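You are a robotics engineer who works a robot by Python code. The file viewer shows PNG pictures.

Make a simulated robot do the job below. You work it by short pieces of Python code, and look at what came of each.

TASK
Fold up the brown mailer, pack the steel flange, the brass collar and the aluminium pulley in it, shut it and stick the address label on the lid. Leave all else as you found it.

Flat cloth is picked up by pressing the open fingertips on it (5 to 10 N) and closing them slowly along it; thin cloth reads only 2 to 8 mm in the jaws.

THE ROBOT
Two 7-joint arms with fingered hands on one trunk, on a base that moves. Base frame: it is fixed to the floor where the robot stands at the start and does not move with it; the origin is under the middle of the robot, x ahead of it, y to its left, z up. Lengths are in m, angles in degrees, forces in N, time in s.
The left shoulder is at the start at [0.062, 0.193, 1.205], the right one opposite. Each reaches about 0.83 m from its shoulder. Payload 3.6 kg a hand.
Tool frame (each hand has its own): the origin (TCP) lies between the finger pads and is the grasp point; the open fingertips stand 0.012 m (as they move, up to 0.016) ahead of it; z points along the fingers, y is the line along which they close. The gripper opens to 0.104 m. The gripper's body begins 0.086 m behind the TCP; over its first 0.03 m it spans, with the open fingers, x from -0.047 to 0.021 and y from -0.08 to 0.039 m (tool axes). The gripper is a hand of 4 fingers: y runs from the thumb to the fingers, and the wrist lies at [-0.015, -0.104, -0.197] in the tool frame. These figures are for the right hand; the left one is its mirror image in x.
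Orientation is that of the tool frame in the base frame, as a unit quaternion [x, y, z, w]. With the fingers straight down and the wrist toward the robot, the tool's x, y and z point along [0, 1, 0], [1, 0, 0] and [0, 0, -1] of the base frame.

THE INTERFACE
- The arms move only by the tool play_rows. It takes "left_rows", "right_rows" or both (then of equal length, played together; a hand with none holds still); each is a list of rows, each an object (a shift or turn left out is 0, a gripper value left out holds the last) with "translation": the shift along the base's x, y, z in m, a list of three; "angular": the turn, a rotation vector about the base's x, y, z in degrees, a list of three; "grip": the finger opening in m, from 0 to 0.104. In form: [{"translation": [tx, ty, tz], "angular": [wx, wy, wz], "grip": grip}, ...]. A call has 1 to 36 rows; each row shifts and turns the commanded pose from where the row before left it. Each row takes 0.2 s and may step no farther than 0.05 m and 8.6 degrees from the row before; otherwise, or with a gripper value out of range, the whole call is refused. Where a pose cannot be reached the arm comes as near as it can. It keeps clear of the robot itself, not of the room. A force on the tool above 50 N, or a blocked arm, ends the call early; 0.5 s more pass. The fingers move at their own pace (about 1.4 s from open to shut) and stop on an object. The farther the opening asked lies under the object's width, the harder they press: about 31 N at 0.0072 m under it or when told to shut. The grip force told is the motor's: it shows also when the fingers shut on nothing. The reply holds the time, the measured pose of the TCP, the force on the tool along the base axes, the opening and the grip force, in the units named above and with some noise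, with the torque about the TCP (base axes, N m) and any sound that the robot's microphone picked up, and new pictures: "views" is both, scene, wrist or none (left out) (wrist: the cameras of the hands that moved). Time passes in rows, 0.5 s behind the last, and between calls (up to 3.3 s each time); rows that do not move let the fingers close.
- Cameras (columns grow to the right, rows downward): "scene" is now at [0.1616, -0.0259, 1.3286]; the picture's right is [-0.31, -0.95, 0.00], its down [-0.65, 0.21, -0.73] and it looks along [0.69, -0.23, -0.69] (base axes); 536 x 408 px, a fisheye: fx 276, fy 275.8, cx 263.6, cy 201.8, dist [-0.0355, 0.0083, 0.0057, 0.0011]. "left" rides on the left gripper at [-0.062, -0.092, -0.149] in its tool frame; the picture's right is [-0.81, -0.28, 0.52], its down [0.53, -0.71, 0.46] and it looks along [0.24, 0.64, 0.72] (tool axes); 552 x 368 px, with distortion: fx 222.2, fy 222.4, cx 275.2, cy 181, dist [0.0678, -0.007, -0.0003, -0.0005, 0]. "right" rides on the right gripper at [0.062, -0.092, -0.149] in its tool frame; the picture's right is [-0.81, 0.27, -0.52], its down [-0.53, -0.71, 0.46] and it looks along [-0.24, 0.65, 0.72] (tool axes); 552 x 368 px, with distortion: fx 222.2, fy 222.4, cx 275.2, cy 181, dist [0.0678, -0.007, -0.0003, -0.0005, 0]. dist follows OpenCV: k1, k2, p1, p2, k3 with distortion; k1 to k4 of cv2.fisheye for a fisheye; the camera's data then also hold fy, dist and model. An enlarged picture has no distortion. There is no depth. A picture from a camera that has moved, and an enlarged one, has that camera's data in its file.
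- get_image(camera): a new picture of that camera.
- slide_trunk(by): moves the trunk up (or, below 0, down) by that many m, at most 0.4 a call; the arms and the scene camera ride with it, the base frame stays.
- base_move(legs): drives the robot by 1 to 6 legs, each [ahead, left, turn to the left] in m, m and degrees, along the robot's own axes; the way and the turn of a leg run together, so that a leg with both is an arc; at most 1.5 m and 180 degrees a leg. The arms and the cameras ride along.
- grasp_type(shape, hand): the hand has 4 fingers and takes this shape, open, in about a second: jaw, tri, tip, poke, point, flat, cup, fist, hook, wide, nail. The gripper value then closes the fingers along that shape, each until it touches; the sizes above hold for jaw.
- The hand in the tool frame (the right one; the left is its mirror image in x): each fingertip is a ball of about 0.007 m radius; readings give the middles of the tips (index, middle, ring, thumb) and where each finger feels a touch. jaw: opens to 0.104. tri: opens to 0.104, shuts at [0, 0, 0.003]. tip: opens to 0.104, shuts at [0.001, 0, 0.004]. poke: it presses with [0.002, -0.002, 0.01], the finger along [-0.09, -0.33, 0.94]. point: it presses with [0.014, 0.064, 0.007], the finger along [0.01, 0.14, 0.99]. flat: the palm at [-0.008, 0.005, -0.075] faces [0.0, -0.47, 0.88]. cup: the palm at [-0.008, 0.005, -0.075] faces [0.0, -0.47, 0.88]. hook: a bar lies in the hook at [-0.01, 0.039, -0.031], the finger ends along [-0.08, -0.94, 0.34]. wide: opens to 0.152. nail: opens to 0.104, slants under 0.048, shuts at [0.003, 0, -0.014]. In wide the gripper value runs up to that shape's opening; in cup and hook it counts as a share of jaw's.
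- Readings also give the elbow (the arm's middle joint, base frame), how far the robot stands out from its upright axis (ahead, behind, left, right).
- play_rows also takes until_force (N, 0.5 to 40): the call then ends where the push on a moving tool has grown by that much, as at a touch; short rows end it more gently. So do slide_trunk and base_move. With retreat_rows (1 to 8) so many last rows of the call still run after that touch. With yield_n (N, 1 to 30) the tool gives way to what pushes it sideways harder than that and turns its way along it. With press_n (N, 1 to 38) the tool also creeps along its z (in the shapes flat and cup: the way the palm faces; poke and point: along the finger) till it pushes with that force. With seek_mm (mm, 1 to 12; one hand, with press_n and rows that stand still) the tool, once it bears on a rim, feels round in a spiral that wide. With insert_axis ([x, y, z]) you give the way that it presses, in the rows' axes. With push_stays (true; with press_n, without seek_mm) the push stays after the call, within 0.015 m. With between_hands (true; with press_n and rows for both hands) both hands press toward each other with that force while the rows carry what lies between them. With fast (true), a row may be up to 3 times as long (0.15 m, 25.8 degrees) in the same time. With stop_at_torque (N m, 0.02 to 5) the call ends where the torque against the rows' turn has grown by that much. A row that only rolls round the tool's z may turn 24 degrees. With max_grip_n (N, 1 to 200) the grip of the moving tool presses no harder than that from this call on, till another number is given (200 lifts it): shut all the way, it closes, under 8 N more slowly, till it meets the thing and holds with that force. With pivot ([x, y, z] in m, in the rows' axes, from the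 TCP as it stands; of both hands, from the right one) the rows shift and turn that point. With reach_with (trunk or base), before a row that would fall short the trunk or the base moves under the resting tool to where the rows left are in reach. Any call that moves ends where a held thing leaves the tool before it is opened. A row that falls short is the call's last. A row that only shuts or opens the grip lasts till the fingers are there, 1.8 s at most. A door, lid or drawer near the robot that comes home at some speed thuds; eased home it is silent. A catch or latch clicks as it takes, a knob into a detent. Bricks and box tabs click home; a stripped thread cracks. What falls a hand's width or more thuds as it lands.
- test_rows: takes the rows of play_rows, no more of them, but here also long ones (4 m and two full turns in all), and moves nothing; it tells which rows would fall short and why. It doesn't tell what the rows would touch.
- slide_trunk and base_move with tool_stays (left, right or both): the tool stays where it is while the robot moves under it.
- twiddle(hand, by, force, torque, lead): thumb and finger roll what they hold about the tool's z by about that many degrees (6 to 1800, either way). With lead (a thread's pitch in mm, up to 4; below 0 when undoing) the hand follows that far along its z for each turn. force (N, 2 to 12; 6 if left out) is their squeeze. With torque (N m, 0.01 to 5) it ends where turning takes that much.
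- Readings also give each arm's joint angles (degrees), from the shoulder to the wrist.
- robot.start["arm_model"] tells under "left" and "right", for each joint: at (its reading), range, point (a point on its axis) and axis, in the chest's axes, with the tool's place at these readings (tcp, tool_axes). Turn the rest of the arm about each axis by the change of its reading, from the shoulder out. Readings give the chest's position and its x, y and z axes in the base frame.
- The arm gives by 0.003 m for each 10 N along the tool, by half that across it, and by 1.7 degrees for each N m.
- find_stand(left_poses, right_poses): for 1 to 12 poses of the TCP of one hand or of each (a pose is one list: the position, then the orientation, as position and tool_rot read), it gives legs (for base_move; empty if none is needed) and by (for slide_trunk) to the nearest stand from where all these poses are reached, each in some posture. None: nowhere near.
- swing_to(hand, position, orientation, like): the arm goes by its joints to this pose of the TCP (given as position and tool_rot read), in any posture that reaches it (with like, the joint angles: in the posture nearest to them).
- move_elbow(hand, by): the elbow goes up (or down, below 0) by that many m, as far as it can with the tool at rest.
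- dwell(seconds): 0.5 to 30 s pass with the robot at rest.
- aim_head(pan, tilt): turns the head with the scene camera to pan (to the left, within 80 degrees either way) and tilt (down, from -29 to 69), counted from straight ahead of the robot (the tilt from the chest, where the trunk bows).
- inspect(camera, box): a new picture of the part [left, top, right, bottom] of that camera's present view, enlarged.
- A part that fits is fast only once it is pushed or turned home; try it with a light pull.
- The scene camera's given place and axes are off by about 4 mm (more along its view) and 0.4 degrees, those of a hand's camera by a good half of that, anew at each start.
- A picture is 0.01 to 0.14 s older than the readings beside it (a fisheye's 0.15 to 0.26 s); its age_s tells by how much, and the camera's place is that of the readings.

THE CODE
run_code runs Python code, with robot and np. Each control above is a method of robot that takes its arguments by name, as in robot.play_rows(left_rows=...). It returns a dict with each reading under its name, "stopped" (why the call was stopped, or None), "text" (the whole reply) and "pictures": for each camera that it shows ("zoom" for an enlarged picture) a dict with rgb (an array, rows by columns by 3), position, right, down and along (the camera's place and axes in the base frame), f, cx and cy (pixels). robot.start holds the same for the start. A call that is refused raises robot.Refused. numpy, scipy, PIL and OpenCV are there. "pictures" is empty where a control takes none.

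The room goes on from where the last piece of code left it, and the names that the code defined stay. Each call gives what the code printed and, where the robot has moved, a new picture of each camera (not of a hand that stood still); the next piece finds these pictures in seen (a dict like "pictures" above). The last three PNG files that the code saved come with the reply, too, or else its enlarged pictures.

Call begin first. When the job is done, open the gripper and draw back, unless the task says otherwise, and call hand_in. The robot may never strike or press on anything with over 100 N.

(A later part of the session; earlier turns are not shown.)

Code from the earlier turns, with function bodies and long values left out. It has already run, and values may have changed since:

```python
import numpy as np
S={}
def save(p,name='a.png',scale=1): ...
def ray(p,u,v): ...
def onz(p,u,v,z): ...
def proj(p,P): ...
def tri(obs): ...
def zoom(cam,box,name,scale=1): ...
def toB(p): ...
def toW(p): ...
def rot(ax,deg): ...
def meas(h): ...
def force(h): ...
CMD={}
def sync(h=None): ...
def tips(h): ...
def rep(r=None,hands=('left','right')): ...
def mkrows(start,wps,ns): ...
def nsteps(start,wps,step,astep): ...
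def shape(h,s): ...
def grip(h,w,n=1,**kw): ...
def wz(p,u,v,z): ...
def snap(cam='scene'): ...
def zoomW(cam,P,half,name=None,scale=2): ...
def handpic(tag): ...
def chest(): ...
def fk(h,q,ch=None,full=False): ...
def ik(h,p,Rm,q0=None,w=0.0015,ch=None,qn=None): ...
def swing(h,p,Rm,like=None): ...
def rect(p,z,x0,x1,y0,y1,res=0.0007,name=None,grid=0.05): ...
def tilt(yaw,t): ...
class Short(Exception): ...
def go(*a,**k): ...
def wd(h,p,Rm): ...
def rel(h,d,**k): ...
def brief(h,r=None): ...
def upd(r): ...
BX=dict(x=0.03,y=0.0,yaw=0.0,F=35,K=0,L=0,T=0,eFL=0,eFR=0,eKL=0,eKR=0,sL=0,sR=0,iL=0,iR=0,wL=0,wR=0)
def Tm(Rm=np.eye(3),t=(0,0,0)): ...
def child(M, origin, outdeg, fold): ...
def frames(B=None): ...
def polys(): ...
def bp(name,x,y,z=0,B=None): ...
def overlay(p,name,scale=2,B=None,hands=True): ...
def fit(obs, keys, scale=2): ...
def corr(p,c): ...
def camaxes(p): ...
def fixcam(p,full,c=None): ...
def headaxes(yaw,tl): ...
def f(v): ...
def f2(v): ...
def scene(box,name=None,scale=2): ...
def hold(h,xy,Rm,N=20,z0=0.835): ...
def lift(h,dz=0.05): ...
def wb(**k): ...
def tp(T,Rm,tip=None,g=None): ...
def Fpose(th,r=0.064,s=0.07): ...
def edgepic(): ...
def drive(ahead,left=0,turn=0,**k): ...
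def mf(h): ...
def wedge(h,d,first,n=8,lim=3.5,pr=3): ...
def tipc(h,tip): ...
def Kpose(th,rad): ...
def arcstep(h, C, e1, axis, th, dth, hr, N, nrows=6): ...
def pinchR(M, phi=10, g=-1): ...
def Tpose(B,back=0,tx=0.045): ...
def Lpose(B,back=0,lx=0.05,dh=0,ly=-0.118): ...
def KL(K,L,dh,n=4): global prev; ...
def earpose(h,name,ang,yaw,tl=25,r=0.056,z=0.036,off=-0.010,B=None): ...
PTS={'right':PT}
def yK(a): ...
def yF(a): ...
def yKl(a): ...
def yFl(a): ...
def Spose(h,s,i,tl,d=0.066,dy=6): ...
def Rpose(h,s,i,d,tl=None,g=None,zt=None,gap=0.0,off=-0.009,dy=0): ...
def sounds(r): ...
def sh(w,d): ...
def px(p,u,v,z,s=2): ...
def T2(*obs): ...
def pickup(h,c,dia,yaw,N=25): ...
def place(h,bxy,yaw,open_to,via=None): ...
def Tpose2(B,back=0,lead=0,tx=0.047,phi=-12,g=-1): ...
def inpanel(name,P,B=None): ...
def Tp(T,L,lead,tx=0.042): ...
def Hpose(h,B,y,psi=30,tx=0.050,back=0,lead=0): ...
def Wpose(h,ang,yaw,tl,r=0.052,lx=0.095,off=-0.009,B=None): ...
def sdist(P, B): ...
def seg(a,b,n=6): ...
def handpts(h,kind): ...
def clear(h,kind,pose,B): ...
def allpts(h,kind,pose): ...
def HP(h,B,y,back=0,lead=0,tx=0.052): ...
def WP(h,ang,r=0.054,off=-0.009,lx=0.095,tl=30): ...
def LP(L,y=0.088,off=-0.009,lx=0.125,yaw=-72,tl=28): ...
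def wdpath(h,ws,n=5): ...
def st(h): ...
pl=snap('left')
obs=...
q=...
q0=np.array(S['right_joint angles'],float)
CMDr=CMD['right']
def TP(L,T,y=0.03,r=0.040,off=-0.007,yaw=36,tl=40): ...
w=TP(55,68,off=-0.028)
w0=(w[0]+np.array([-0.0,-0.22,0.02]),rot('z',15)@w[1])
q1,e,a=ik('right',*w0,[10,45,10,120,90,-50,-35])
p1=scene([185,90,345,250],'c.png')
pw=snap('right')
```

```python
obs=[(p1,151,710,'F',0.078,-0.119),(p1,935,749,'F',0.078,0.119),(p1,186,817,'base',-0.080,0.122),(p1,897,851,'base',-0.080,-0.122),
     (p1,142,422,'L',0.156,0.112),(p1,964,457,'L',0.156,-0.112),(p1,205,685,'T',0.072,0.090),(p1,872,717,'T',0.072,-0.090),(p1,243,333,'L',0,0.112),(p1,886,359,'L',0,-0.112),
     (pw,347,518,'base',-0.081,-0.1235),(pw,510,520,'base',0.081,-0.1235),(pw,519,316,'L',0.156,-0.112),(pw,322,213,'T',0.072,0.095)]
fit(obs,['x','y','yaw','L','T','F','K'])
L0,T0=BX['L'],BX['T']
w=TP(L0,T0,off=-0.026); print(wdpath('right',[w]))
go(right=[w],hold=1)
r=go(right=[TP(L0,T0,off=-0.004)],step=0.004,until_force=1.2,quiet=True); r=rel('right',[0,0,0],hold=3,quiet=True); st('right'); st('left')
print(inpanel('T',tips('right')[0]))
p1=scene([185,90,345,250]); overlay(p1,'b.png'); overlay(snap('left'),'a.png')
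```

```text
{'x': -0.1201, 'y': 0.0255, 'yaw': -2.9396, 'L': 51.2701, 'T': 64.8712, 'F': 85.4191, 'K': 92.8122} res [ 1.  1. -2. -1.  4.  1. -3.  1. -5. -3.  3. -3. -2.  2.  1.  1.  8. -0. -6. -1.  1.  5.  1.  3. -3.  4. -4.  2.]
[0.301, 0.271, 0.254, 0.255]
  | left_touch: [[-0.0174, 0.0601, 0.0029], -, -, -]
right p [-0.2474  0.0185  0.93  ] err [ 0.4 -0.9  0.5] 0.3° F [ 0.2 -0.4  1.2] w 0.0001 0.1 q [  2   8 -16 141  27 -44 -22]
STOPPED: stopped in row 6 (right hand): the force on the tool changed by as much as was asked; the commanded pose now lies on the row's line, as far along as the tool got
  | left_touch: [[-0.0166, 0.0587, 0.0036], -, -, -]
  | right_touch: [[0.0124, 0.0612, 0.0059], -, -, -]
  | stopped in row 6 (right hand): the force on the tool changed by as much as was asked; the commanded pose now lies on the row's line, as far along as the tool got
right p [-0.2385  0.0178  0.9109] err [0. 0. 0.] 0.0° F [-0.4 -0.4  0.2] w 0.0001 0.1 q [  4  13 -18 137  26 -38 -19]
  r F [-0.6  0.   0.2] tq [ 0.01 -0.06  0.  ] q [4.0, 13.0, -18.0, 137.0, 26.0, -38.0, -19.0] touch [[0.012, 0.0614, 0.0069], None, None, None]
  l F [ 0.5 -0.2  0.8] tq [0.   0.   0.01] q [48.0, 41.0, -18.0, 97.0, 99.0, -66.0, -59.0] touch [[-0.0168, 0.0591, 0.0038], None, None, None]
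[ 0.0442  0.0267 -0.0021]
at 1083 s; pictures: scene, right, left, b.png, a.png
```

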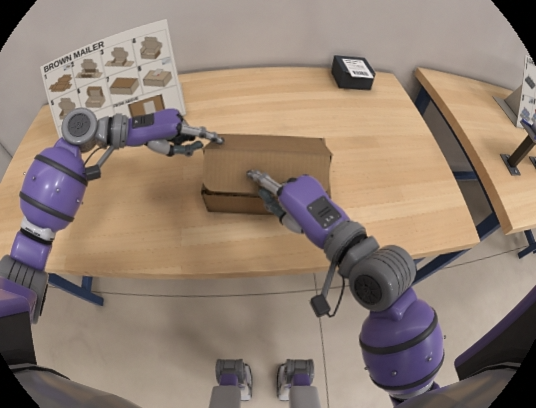

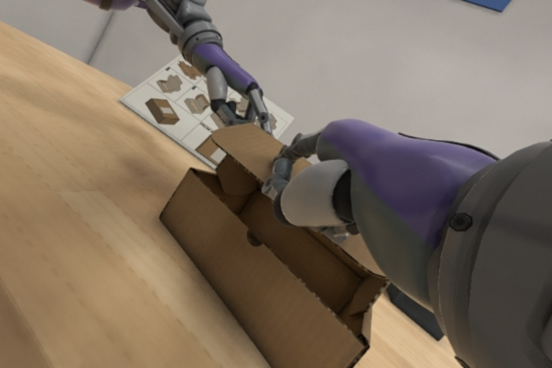

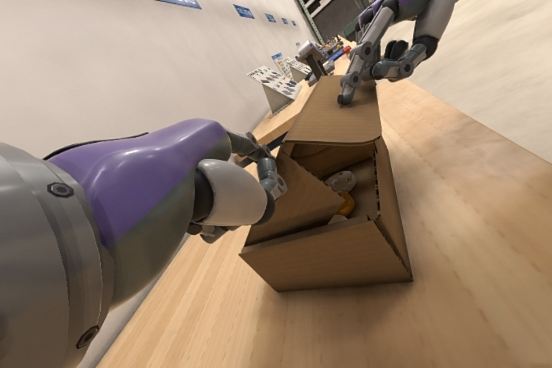

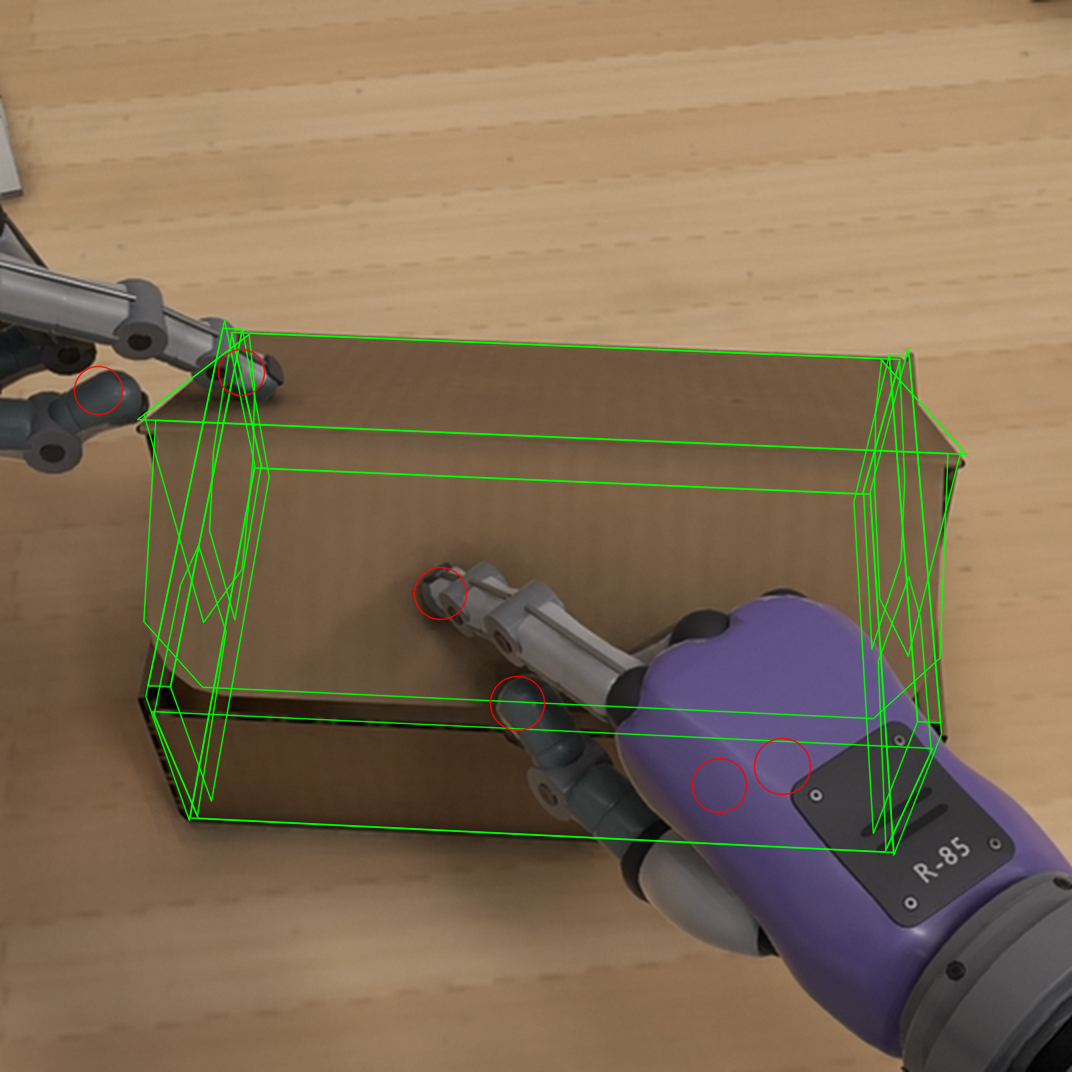

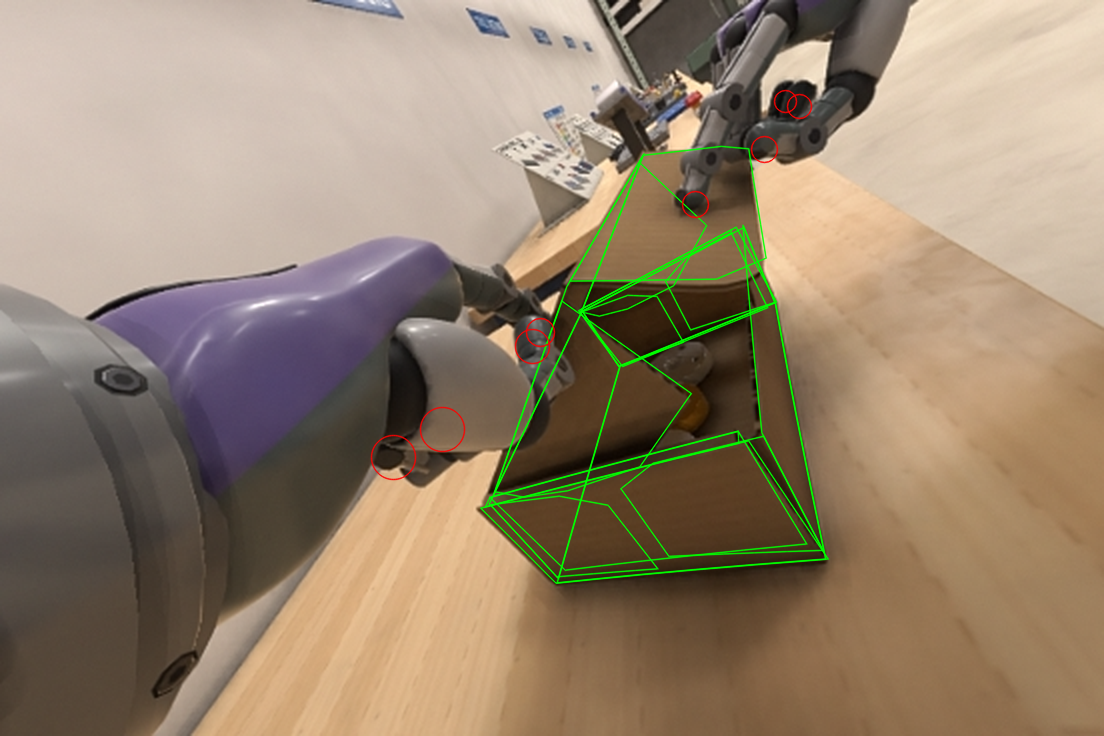

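```python
P,Rm=CMD['left']
go(left=[(P+np.array([0.008,0,0.012]),Rm),(P+np.array([0.01,0.05,0.03]),Rm)],step=0.008,hold=3,quiet=True); st('right')
tipL=np.array([-0.0147,0.066,-0.001])
def HW(dz,y=0.1205): return tp(bp('base',0.0,y,0.0795+0.006+dz),tilt(-70,8),tipL)
for w in (HW(0.05,0.15),HW(0.012),HW(0)):
    print(ik('left',*w,S['left_joint angles'])[0].round(0),round(wd('left',*w),3),clear('left','point',w,BX))
go(left=[HW(0.05,0.155),HW(0.012,0.14),HW(0.012)],step=0.02,hold=2,quiet=True); st('left')
r=upd(robot.dwell(seconds=0.5))
print(inpanel('base',tips('left')[0]))
p1=scene([170,110,270,210]); overlay(p1,'b.png'); overlay(snap('left'),'a.png')
```

```text
r F [-0.2 -0.1  0.5] tq [ 0.02 -0.06  0.04] q [4.0, 13.0, -18.0, 137.0, 26.0, -38.0, -19.0] touch [[0.0126, 0.0605, 0.0052], None, None, None]
[ 59.  46. -24.  94.  88. -78. -48.] 0.453 {'shaft': ('wL', 45), 'curl': ('L', 94), 'thumb': ('L', 114), 'palm': ('L', 107), 'cam': ('L', 213)}
[ 56.  43. -26.  94.  84. -74. -48.] 0.453 {'shaft': ('wL', 14), 'curl': ('L', 58), 'thumb': ('sL', 84), 'palm': ('wL', 64), 'cam': ('L', 173)}
[ 56.  42. -27.  93.  84. -73. -50.] 0.457 {'shaft': ('wL', 15), 'curl': ('wL', 55), 'thumb': ('sL', 79), 'palm': ('wL', 59), 'cam': ('L', 170)}
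  l F [ 0.3  0.2 -0.1] tq [ 0.01 -0.03 -0.03] q [57.0, 44.0, -28.0, 94.0, 85.0, -72.0, -48.0] touch None
[0.0005 0.1231 0.0959]
at 1088 s; pictures: scene, right, left, b.png, a.png
```

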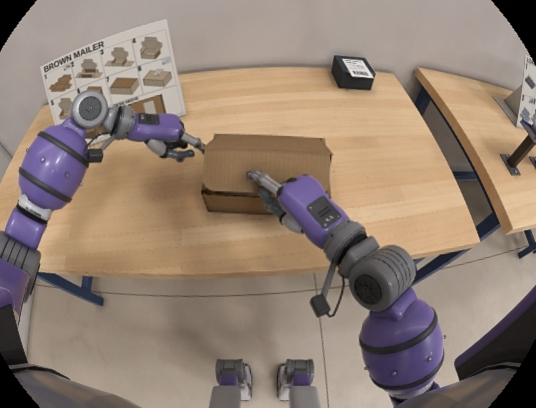

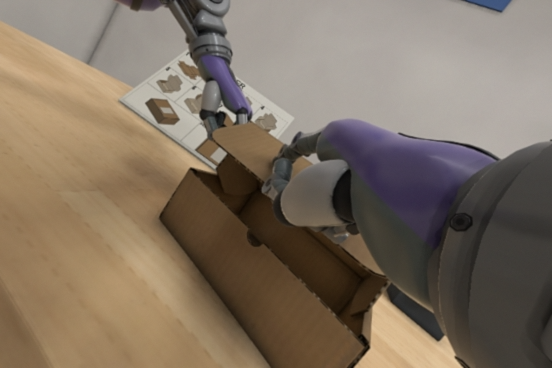

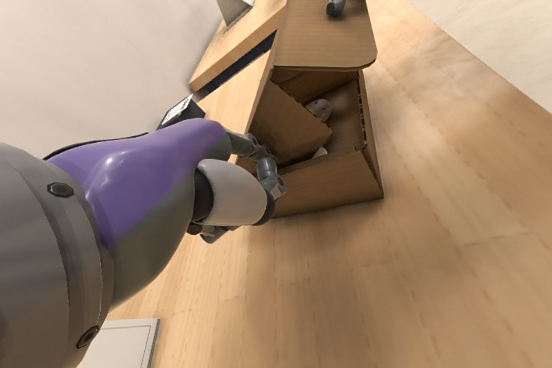

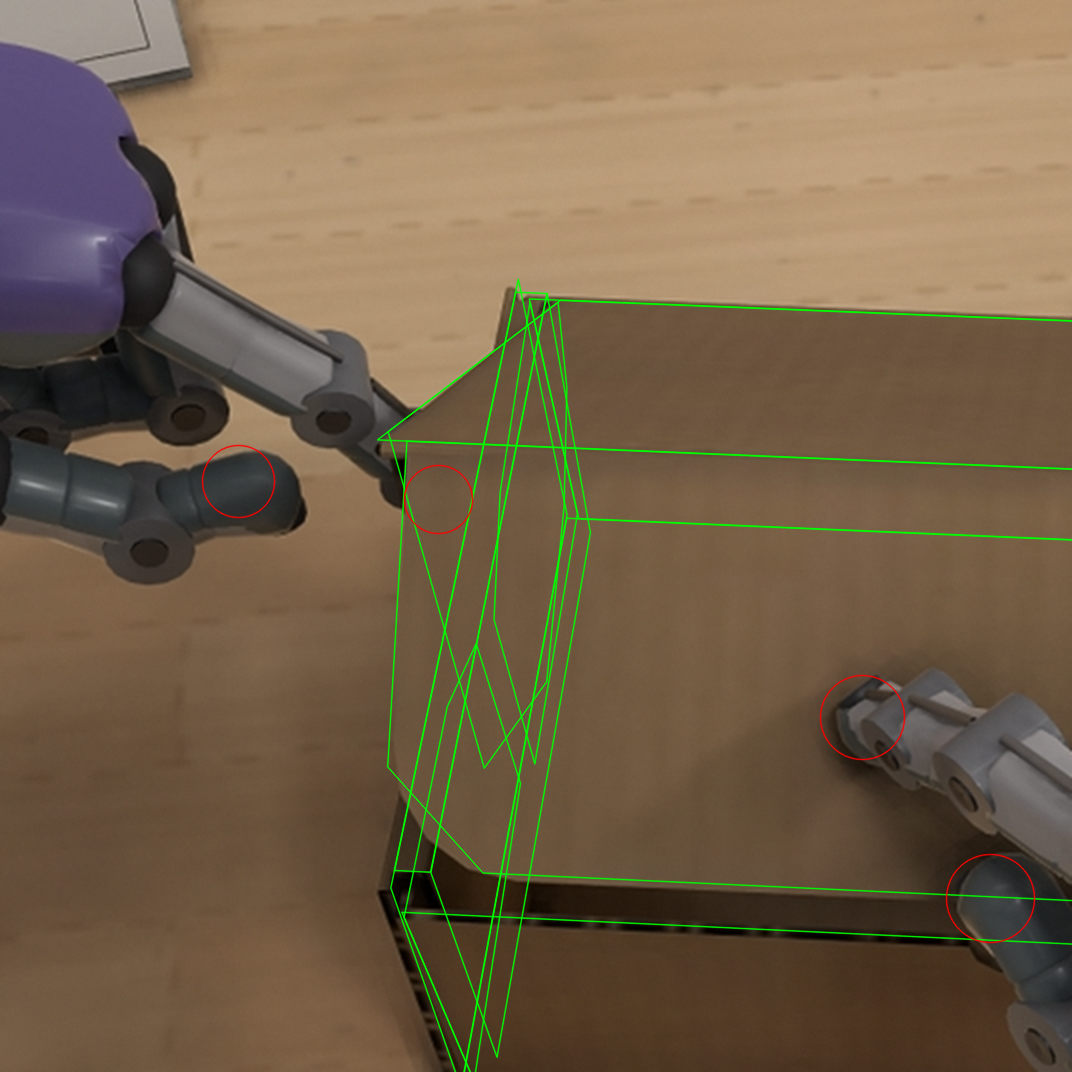

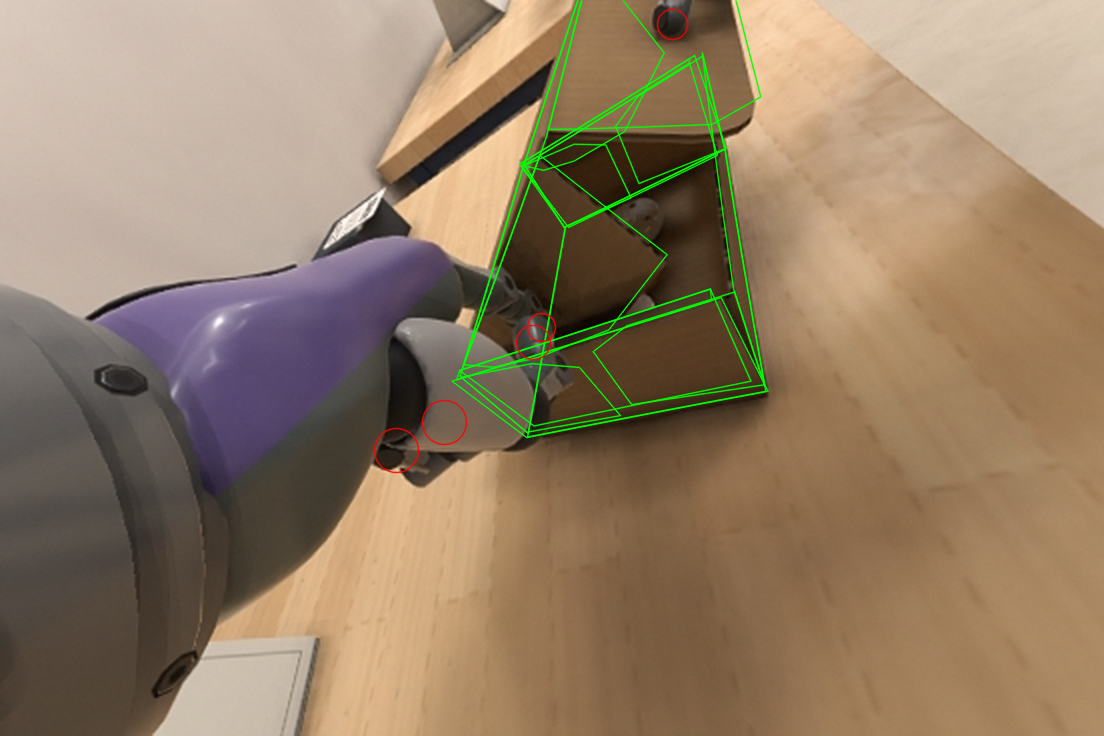

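```python
go(left=[HW(0.008,0.119)],quiet=True)
r=go(left=[HW(-0.008,0.119)],step=0.002,until_force=2.5,quiet=True)
print(inpanel('base',tips('left')[0]))
r=rel('left',[0,0,0],hold=8,press_n=12,push_stays=True,quiet=True); st('left'); print(inpanel('base',tips('left')[0]))
Lc=BX['L']+BX['K']-90; BX.update(K=90,L=Lc+0.5,T=68); print(BX['L'])
print('cmd tip in T',inpanel('T',CMD['right'][0]+CMD['right'][1]@PTS['right']))
for seg_ in ([(55,76,0.040),(55,85,0.039)],[(55.5,93,0.038),(56,100,0.037)]):
    r=go(right=[TP(L,T,r=rr,off=-0.005) for L,T,rr in seg_],step=0.004,hold=3,quiet=True); st('right'); st('left')
BX.update(L=56,T=100)
r=upd(robot.dwell(seconds=0.5))
p1=scene([185,110,305,230]); overlay(p1,'b.png'); pl=snap('left'); overlay(pl,'a.png'); pw=snap('right'); overlay(pw,'c.png')
```

```text
STOPPED: stopped in row 7 (left hand): the force on the tool changed by as much as was asked; the commanded pose now lies on the row's line, as far along as the tool got
  | left_touch: [[-0.013, 0.0627, 0.0051], -, -, -]
  | right_touch: [[0.0115, 0.0621, 0.0049], -, -, -]
  | stopped in row 7 (left hand): the force on the tool changed by as much as was asked; the commanded pose now lies on the row's line, as far along as the tool got
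left p [-0.122   0.211   0.8784] err [0. 0. 0.] 0.0° F [-0.2 -0.2  2.4] w 0.0 0.0 q [ 56  43 -28  93  84 -71 -50]
[-0.0001  0.1222  0.0853]
  l F [-0.3 -0.6  6.2] tq [-0.29 -0.07 -0.02] q [55.0, 42.0, -28.0, 92.0, 84.0, -70.0, -51.0] touch [[-0.013, 0.0607, -0.003], None, None, None]
[0.0015 0.1147 0.0745]
54.58232960765338
cmd tip in T [ 0.0423  0.0288 -0.0104]
  r F [-2.8  0.9  2.2] tq [ 0.02 -0.23  0.16] q [6.0, 14.0, -18.0, 133.0, 27.0, -35.0, -20.0] touch [[0.0101, 0.0675, 0.007], None, None, None]
  l F [-0.4 -3.5  7. ] tq [-0.26 -0.06 -0.04] q [55.0, 41.0, -29.0, 90.0, 83.0, -69.0, -52.0] touch [[-0.0118, 0.0566, -0.0169], None, None, None]
  r F [-3.9 -0.4  2.8] tq [ 0.11 -0.28  0.18] q [7.0, 14.0, -18.0, 131.0, 28.0, -34.0, -20.0] touch [[0.0093, 0.0692, 0.0055], None, None, None]
  l F [ 0.6 -3.5  5.4] tq [-0.19 -0.01  0.02] q [55.0, 41.0, -29.0, 90.0, 83.0, -69.0, -52.0] touch [[-0.0121, 0.0542, -0.0184], None, None, None]
at 1097 s; pictures: scene, right, left, b.png, a.png, c.png
```

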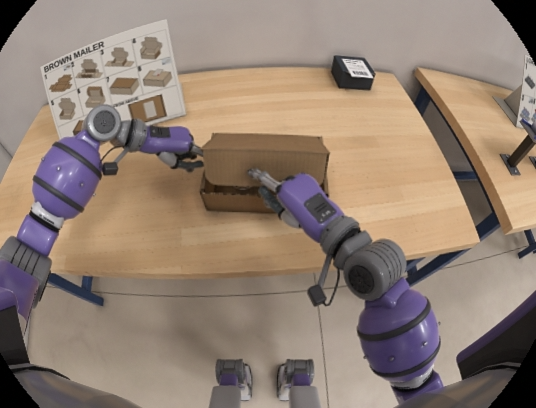

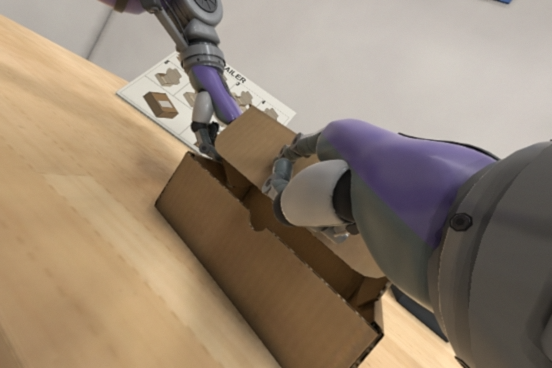

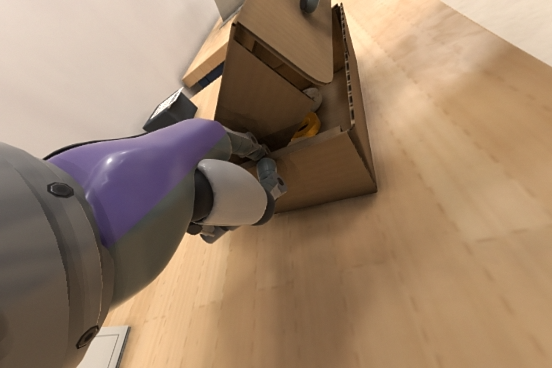

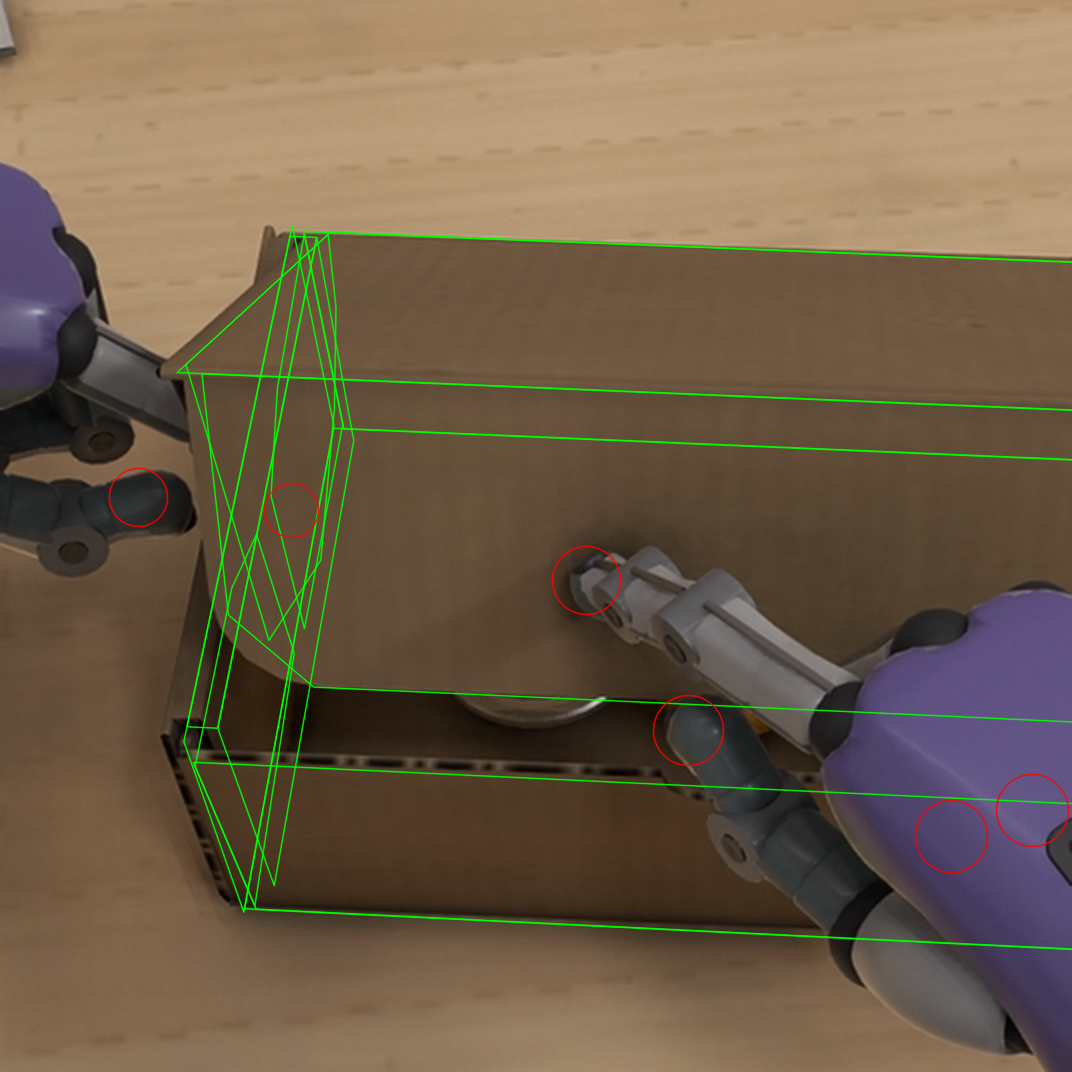

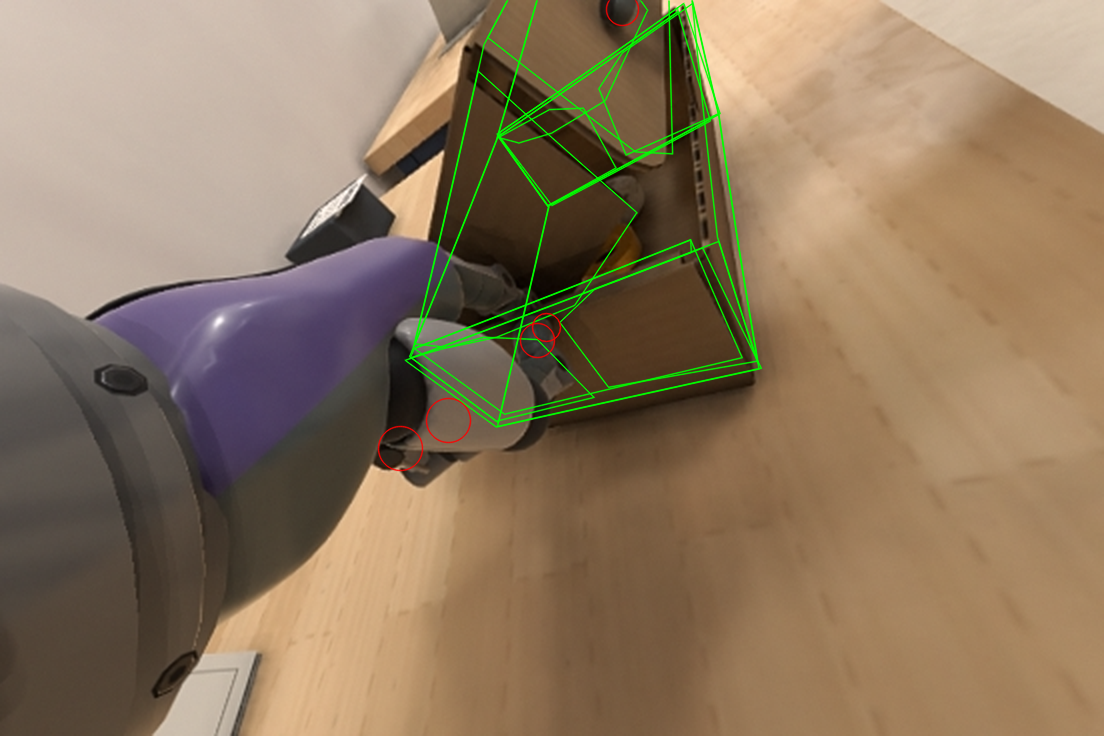

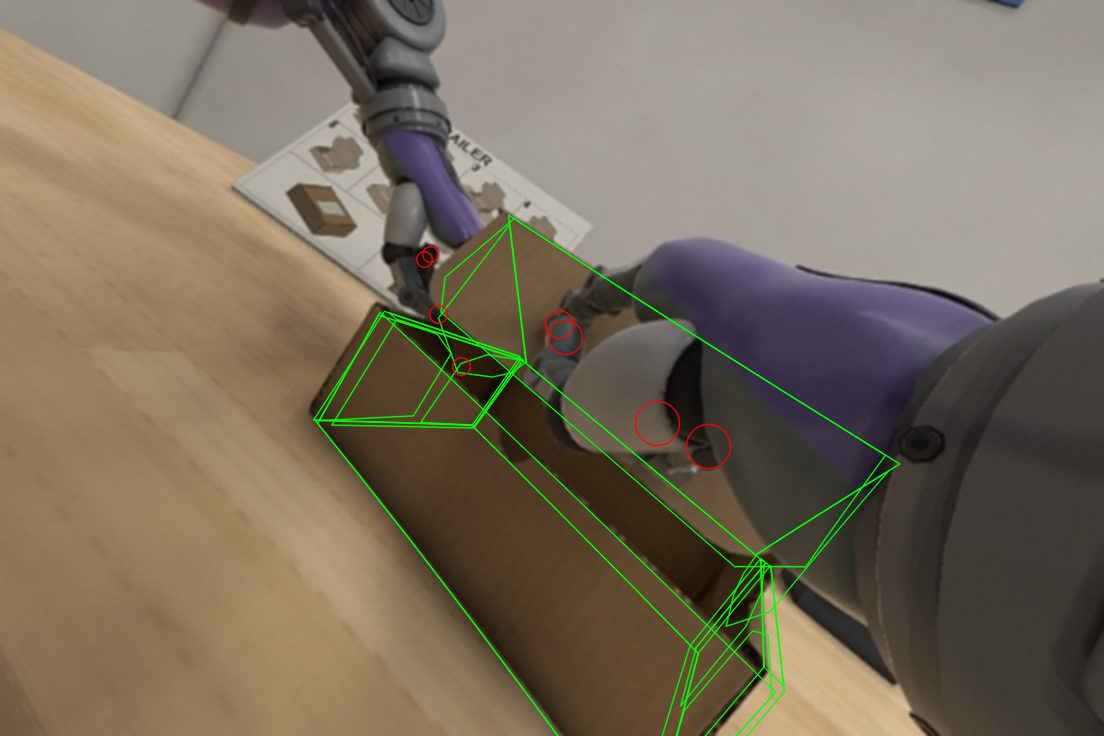

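```python
obs=[(p1,178,752,'F',0.078,-0.119),(p1,228,900,'base',-0.080,0.122),(p1,162,371,'L',0.156,0.112),(p1,305,686,'T',0.072,0.090),(p1,312,235,'L',0,0.112),(p1,269,229,'sL',0.078,-0.081),
     (pl,753,383,'base',-0.081,0.1235),(pl,467,47,'L',0.156,0.112),(pl,706,247,'F',0.078,-0.119),(pl,677,10,'F',0.078,0.119),
     (pw,311,411,'base',-0.081,0.1235),(pw,376,305,'F',0.078,-0.1235),(pw,765,668,'F',0.078,0.1235),(pw,505,210,'L',0.156,0.112)]
print(bp('sL',0.078,-0.081),bp('sL',0.078,0.081))
obs[5]=(p1,269,229,'sL',0.078,-0.081 if bp('sL',0.078,-0.081)[0]>bp('sL',0.078,0.081)[0] else 0.081)
fit(obs,['x','y','yaw','L','T','F','K'])
overlay(p1,'b.png'); overlay(pl,'a.png'); overlay(pw,'c.png')
print('tuck tip',inpanel('base',bp('T',0.072,0)),'wall top',inpanel('base',bp('F',0.078,0)),'finger',inpanel('T',tips('right')[0]),'left tip',inpanel('base',tips('left')[0]))
```

```text
[-0.033   0.1432  0.8805] [-0.1948  0.1515  0.8805]
{'x': -0.1162, 'y': 0.0304, 'yaw': -1.9189, 'L': 54.3185, 'T': 99.67, 'F': 87.1772, 'K': 91.3226} res [ 2. -6.  3.  2. -6. -4. -9. -3. -7. -4. -1. -9.  6. -5. 10.  1.  0.  0.  2.  0. -0.  3.  1.  1. 12. 13. -1.  1.]
tuck tip [-0.0806 -0.      0.0996] wall top [-0.0838  0.      0.0779] finger [ 0.0407  0.0259 -0.0081] left tip [-0.0002  0.108   0.0589]
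at 1097 s; pictures: b.png, a.png, c.png
```

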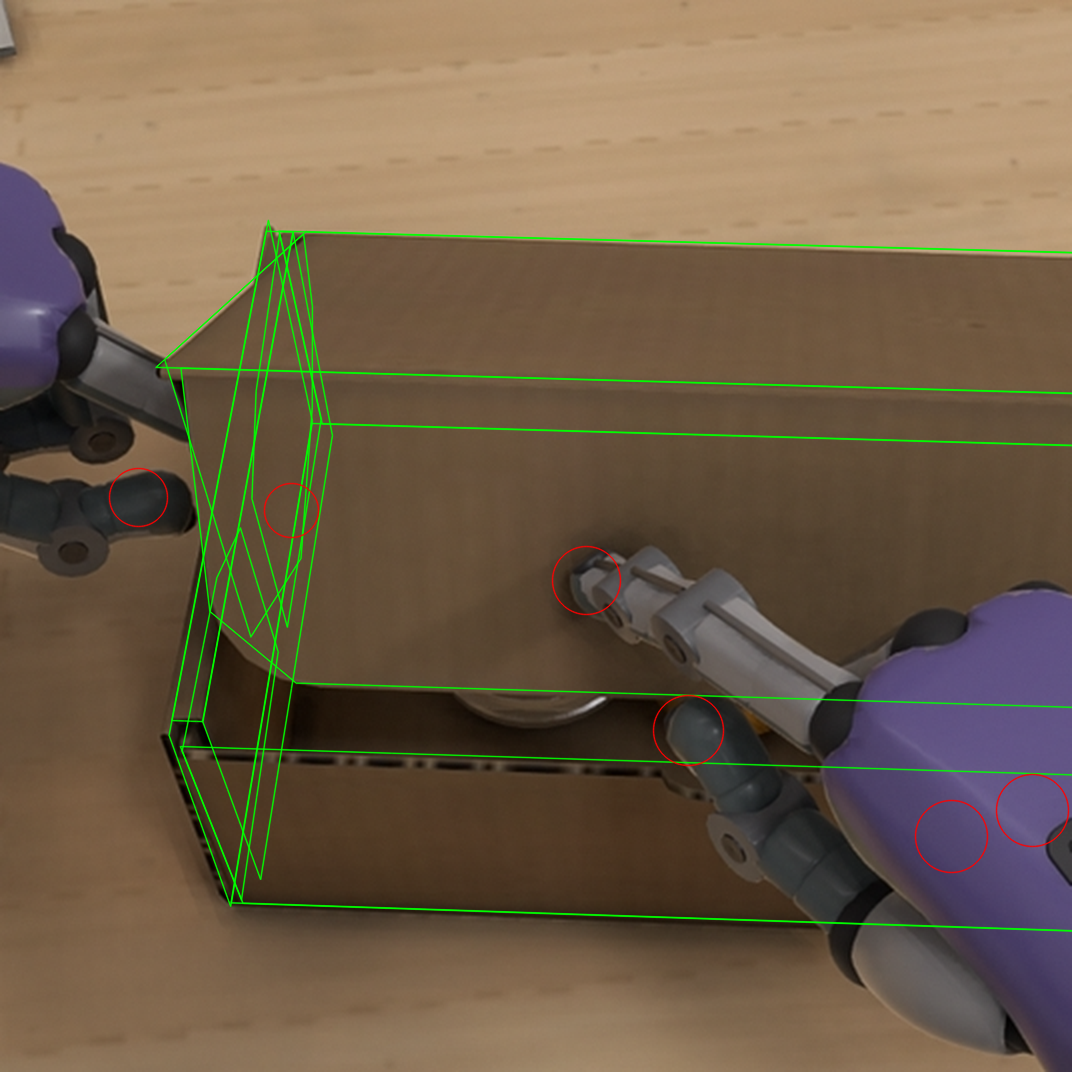

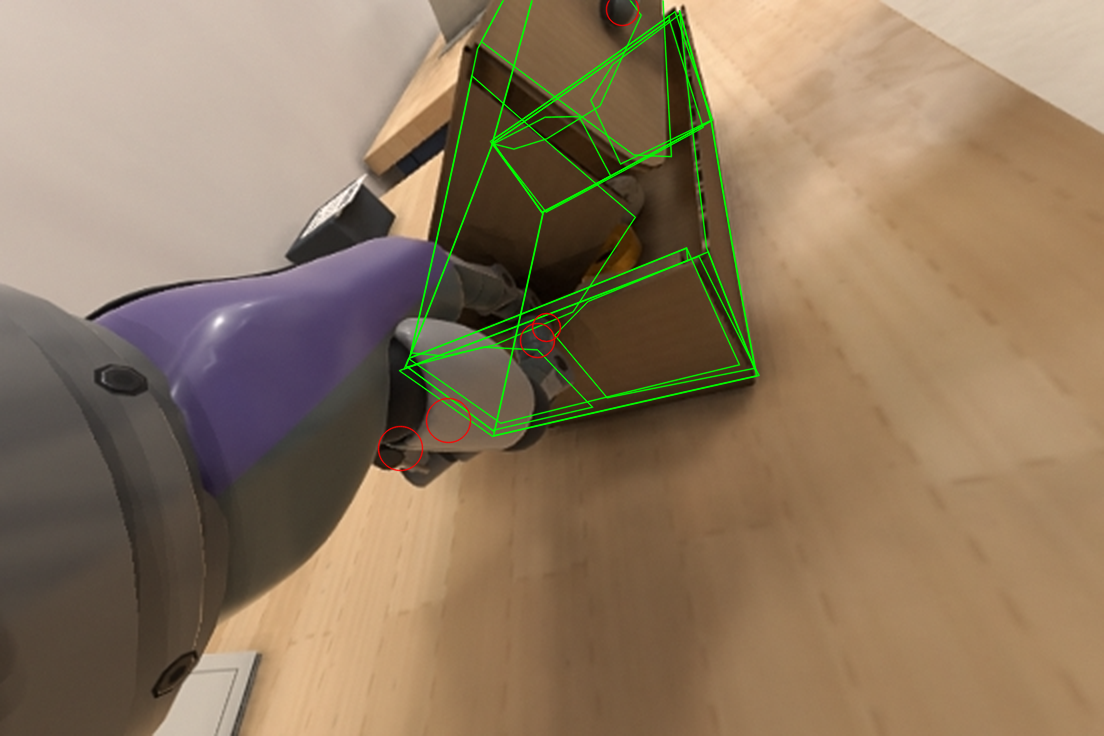

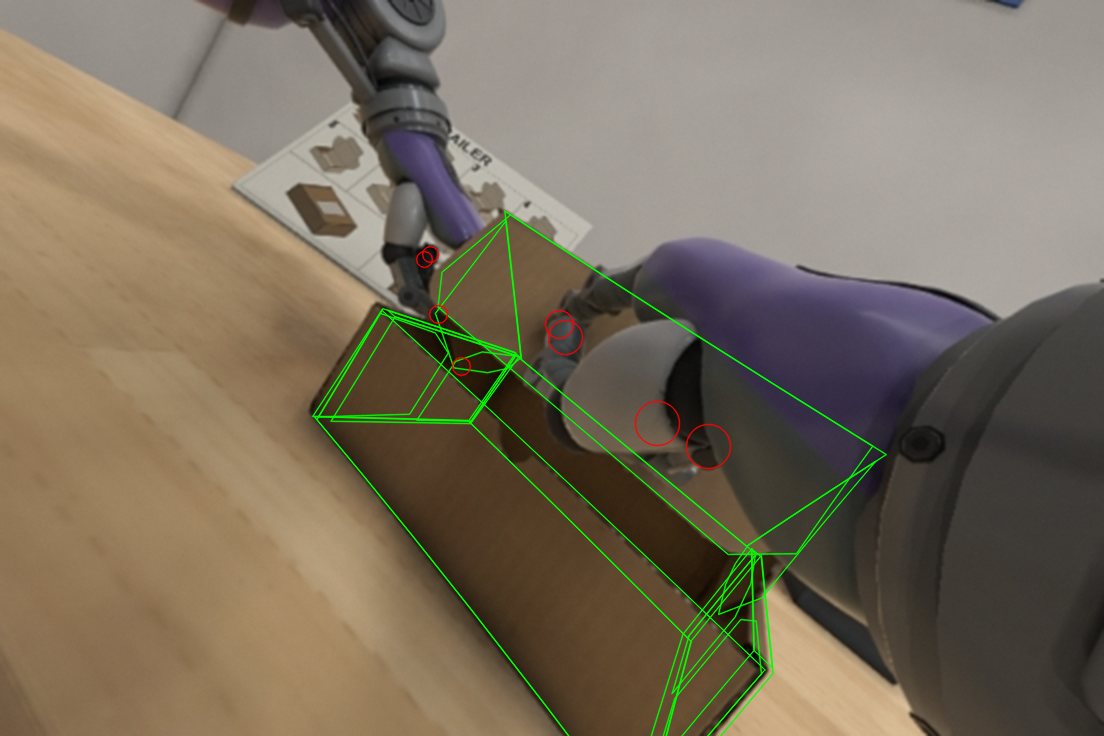

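```python
ct=inpanel('T',CMD['right'][0]+CMD['right'][1]@PTS['right']); print(ct)
def TQ(L,T): return TP(L,T,y=ct[1],r=ct[0],off=ct[2])
L1=BX['L']
r=go(right=[TQ(L1+1,102),TQ(L1+3,103.5),TQ(L1+6,104)],step=0.003,hold=3,quiet=True); st('right'); st('left')
BX.update(L=L1+6,T=104)
r=upd(robot.dwell(seconds=0.5))
p1=scene([185,140,275,230]); overlay(p1,'b.png'); pl=robot.inspect(camera='left',box=[270,0,420,140])['pictures']['zoom']; save(pl,'a.png',2); pw=robot.inspect(camera='right',box=[270,220,430,368])['pictures']['zoom']; save(pw,'c.png',2)
```

```text
[ 0.0386  0.0262 -0.006 ]
  r F [-3.2  0.8  2.2] tq [ 0.04 -0.23  0.18] q [6.0, 16.0, -19.0, 129.0, 29.0, -30.0, -21.0] touch [[0.0104, 0.0691, 0.0048], None, None, None]
  l F [ 0.2 -3.4  5. ] tq [-0.15 -0.03 -0.01] q [55.0, 41.0, -29.0, 90.0, 83.0, -69.0, -52.0] touch [[-0.0124, 0.0565, -0.0183], None, None, None]
at 1100 s; pictures: scene, right, left, b.png, a.png, c.png
```

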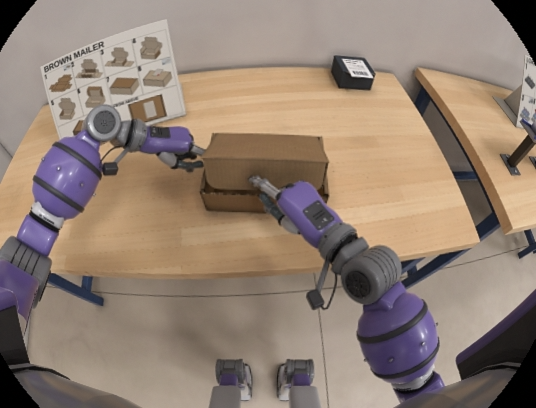

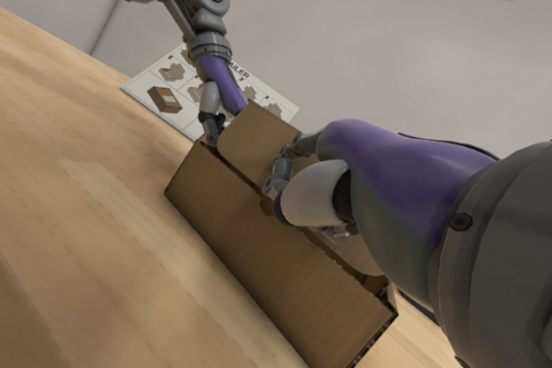

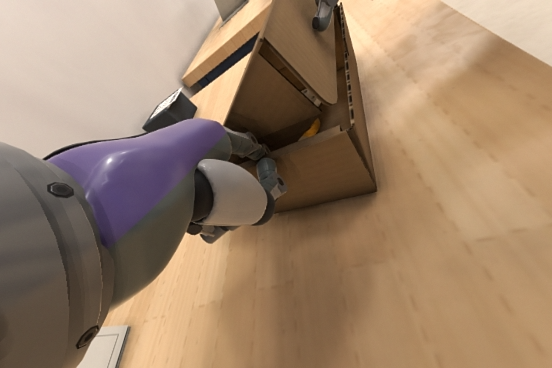

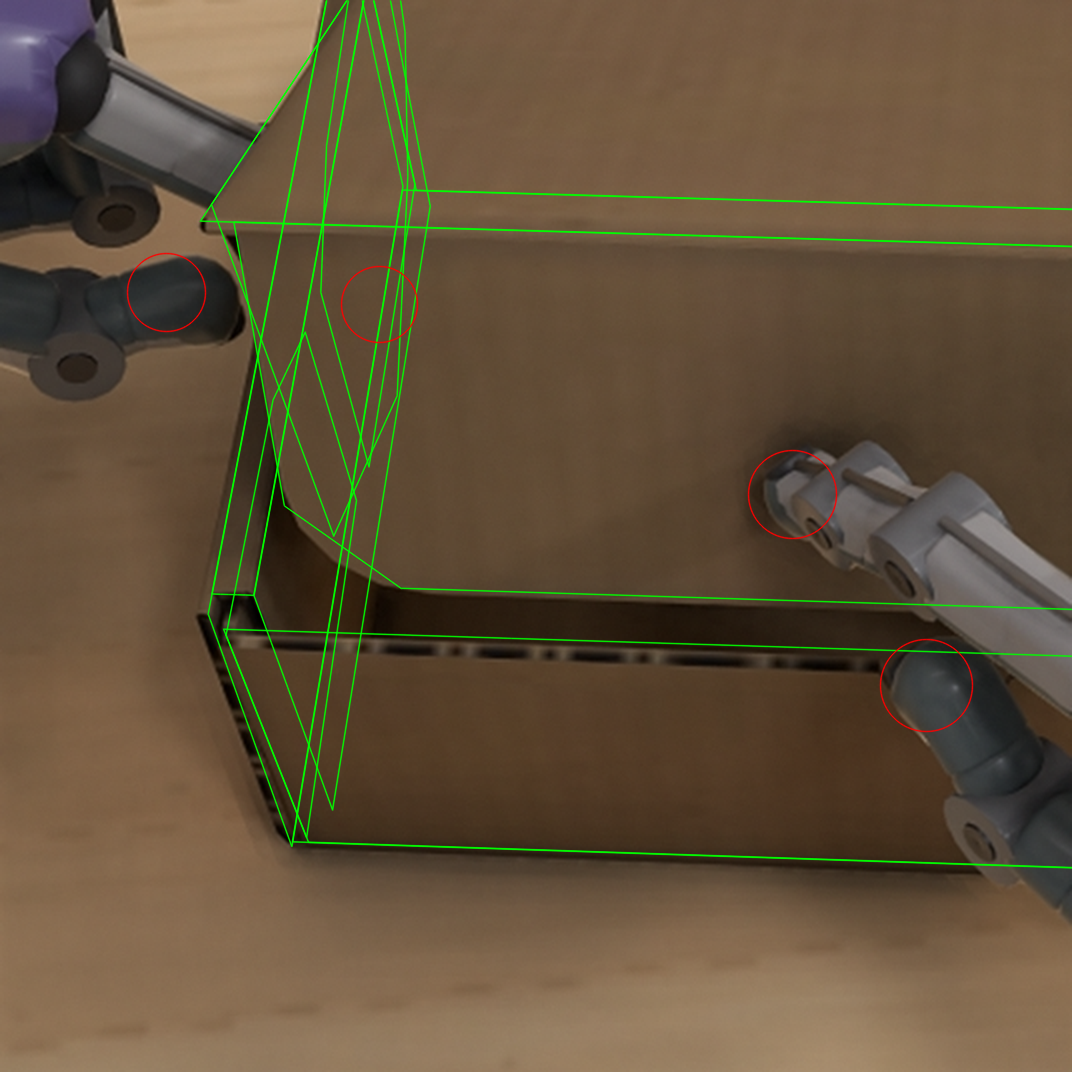

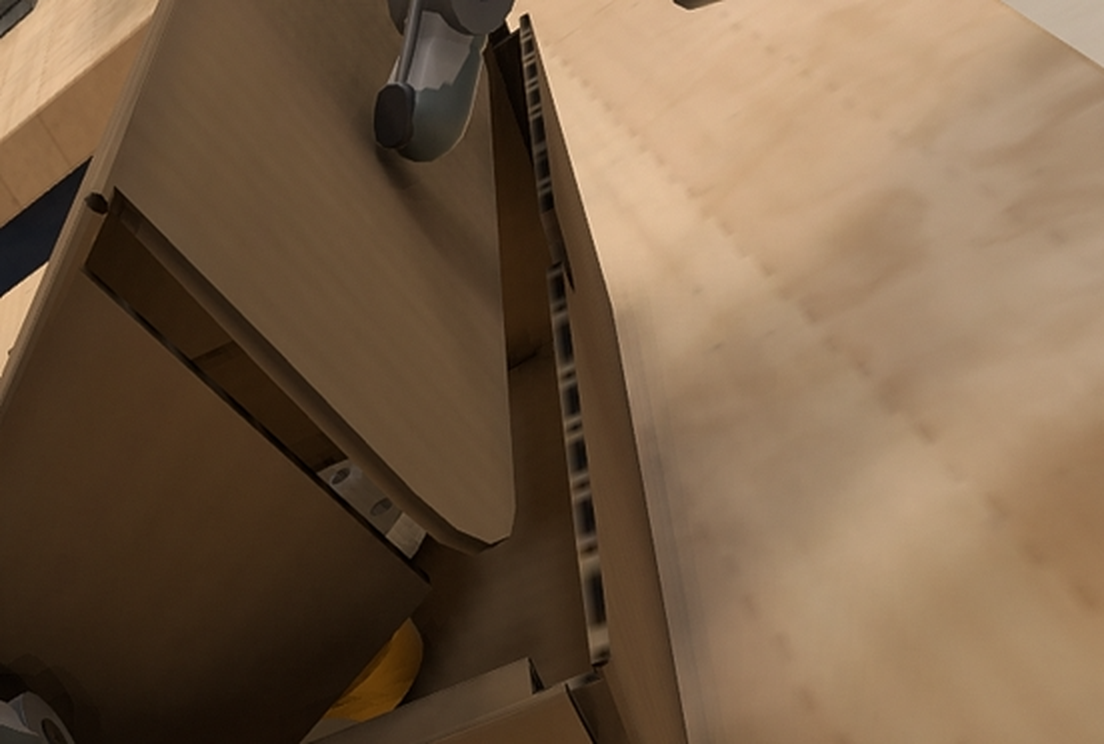

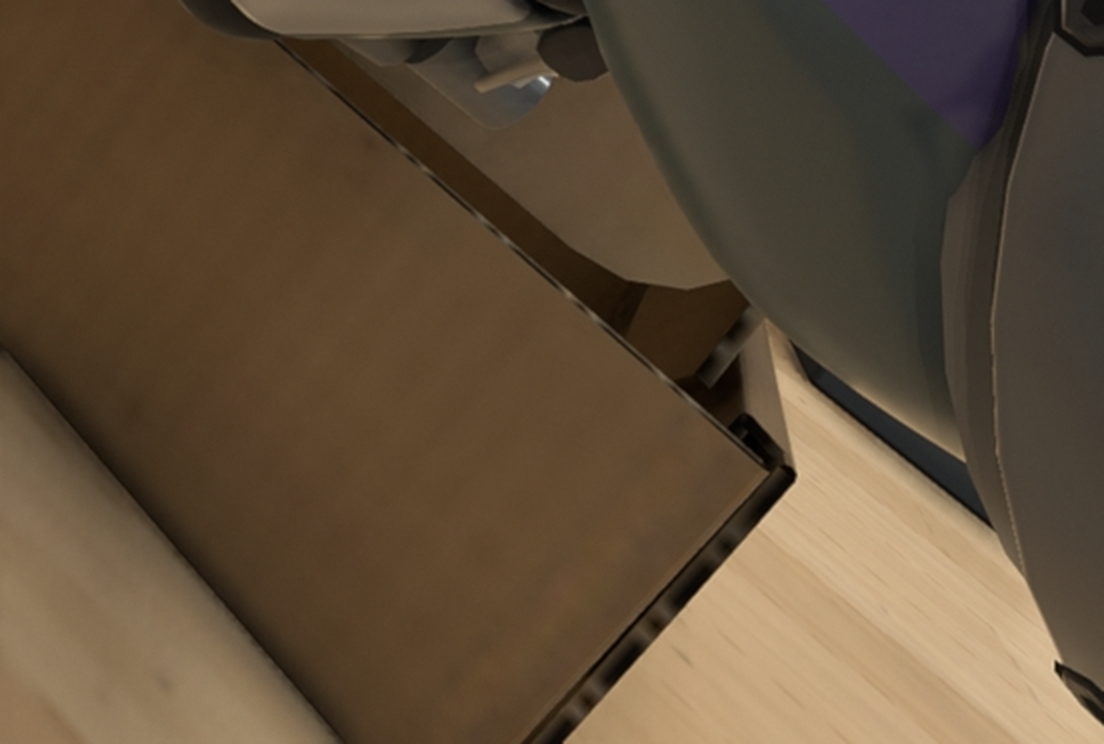

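```python
r=go(right=[TQ(L1+9,103.5),TQ(L1+12,102),TQ(L1+14,101)],step=0.003,hold=3,quiet=True); st('right'); st('left'); sounds(r)
BX.update(L=L1+14,T=101)
print('tuck tip',inpanel('base',bp('T',0.072,0)),'finger',inpanel('base',tips('right')[0]))
r=upd(robot.dwell(seconds=0.5))
p1=scene([185,140,275,230]); overlay(p1,'b.png'); pl=robot.inspect(camera='left',box=[220,0,420,200])['pictures']['zoom']; save(pl,'a.png',2)
```

```text
r F [-1.3  0.1  1.1] tq [ 0.04 -0.1   0.06] q [5.0, 17.0, -20.0, 126.0, 30.0, -25.0, -22.0] touch [[0.0102, 0.0679, 0.0049], None, None, None]
  l F [ 0.5 -3.4  5.3] tq [-0.17 -0.03  0.03] q [55.0, 41.0, -29.0, 90.0, 83.0, -69.0, -52.0] touch [[-0.0115, 0.0547, -0.0186], None, None, None]
tuck tip [-0.0797 -0.      0.0602] finger [-0.0808  0.0234  0.0912]
at 1103 s; pictures: scene, right, b.png, a.png
```

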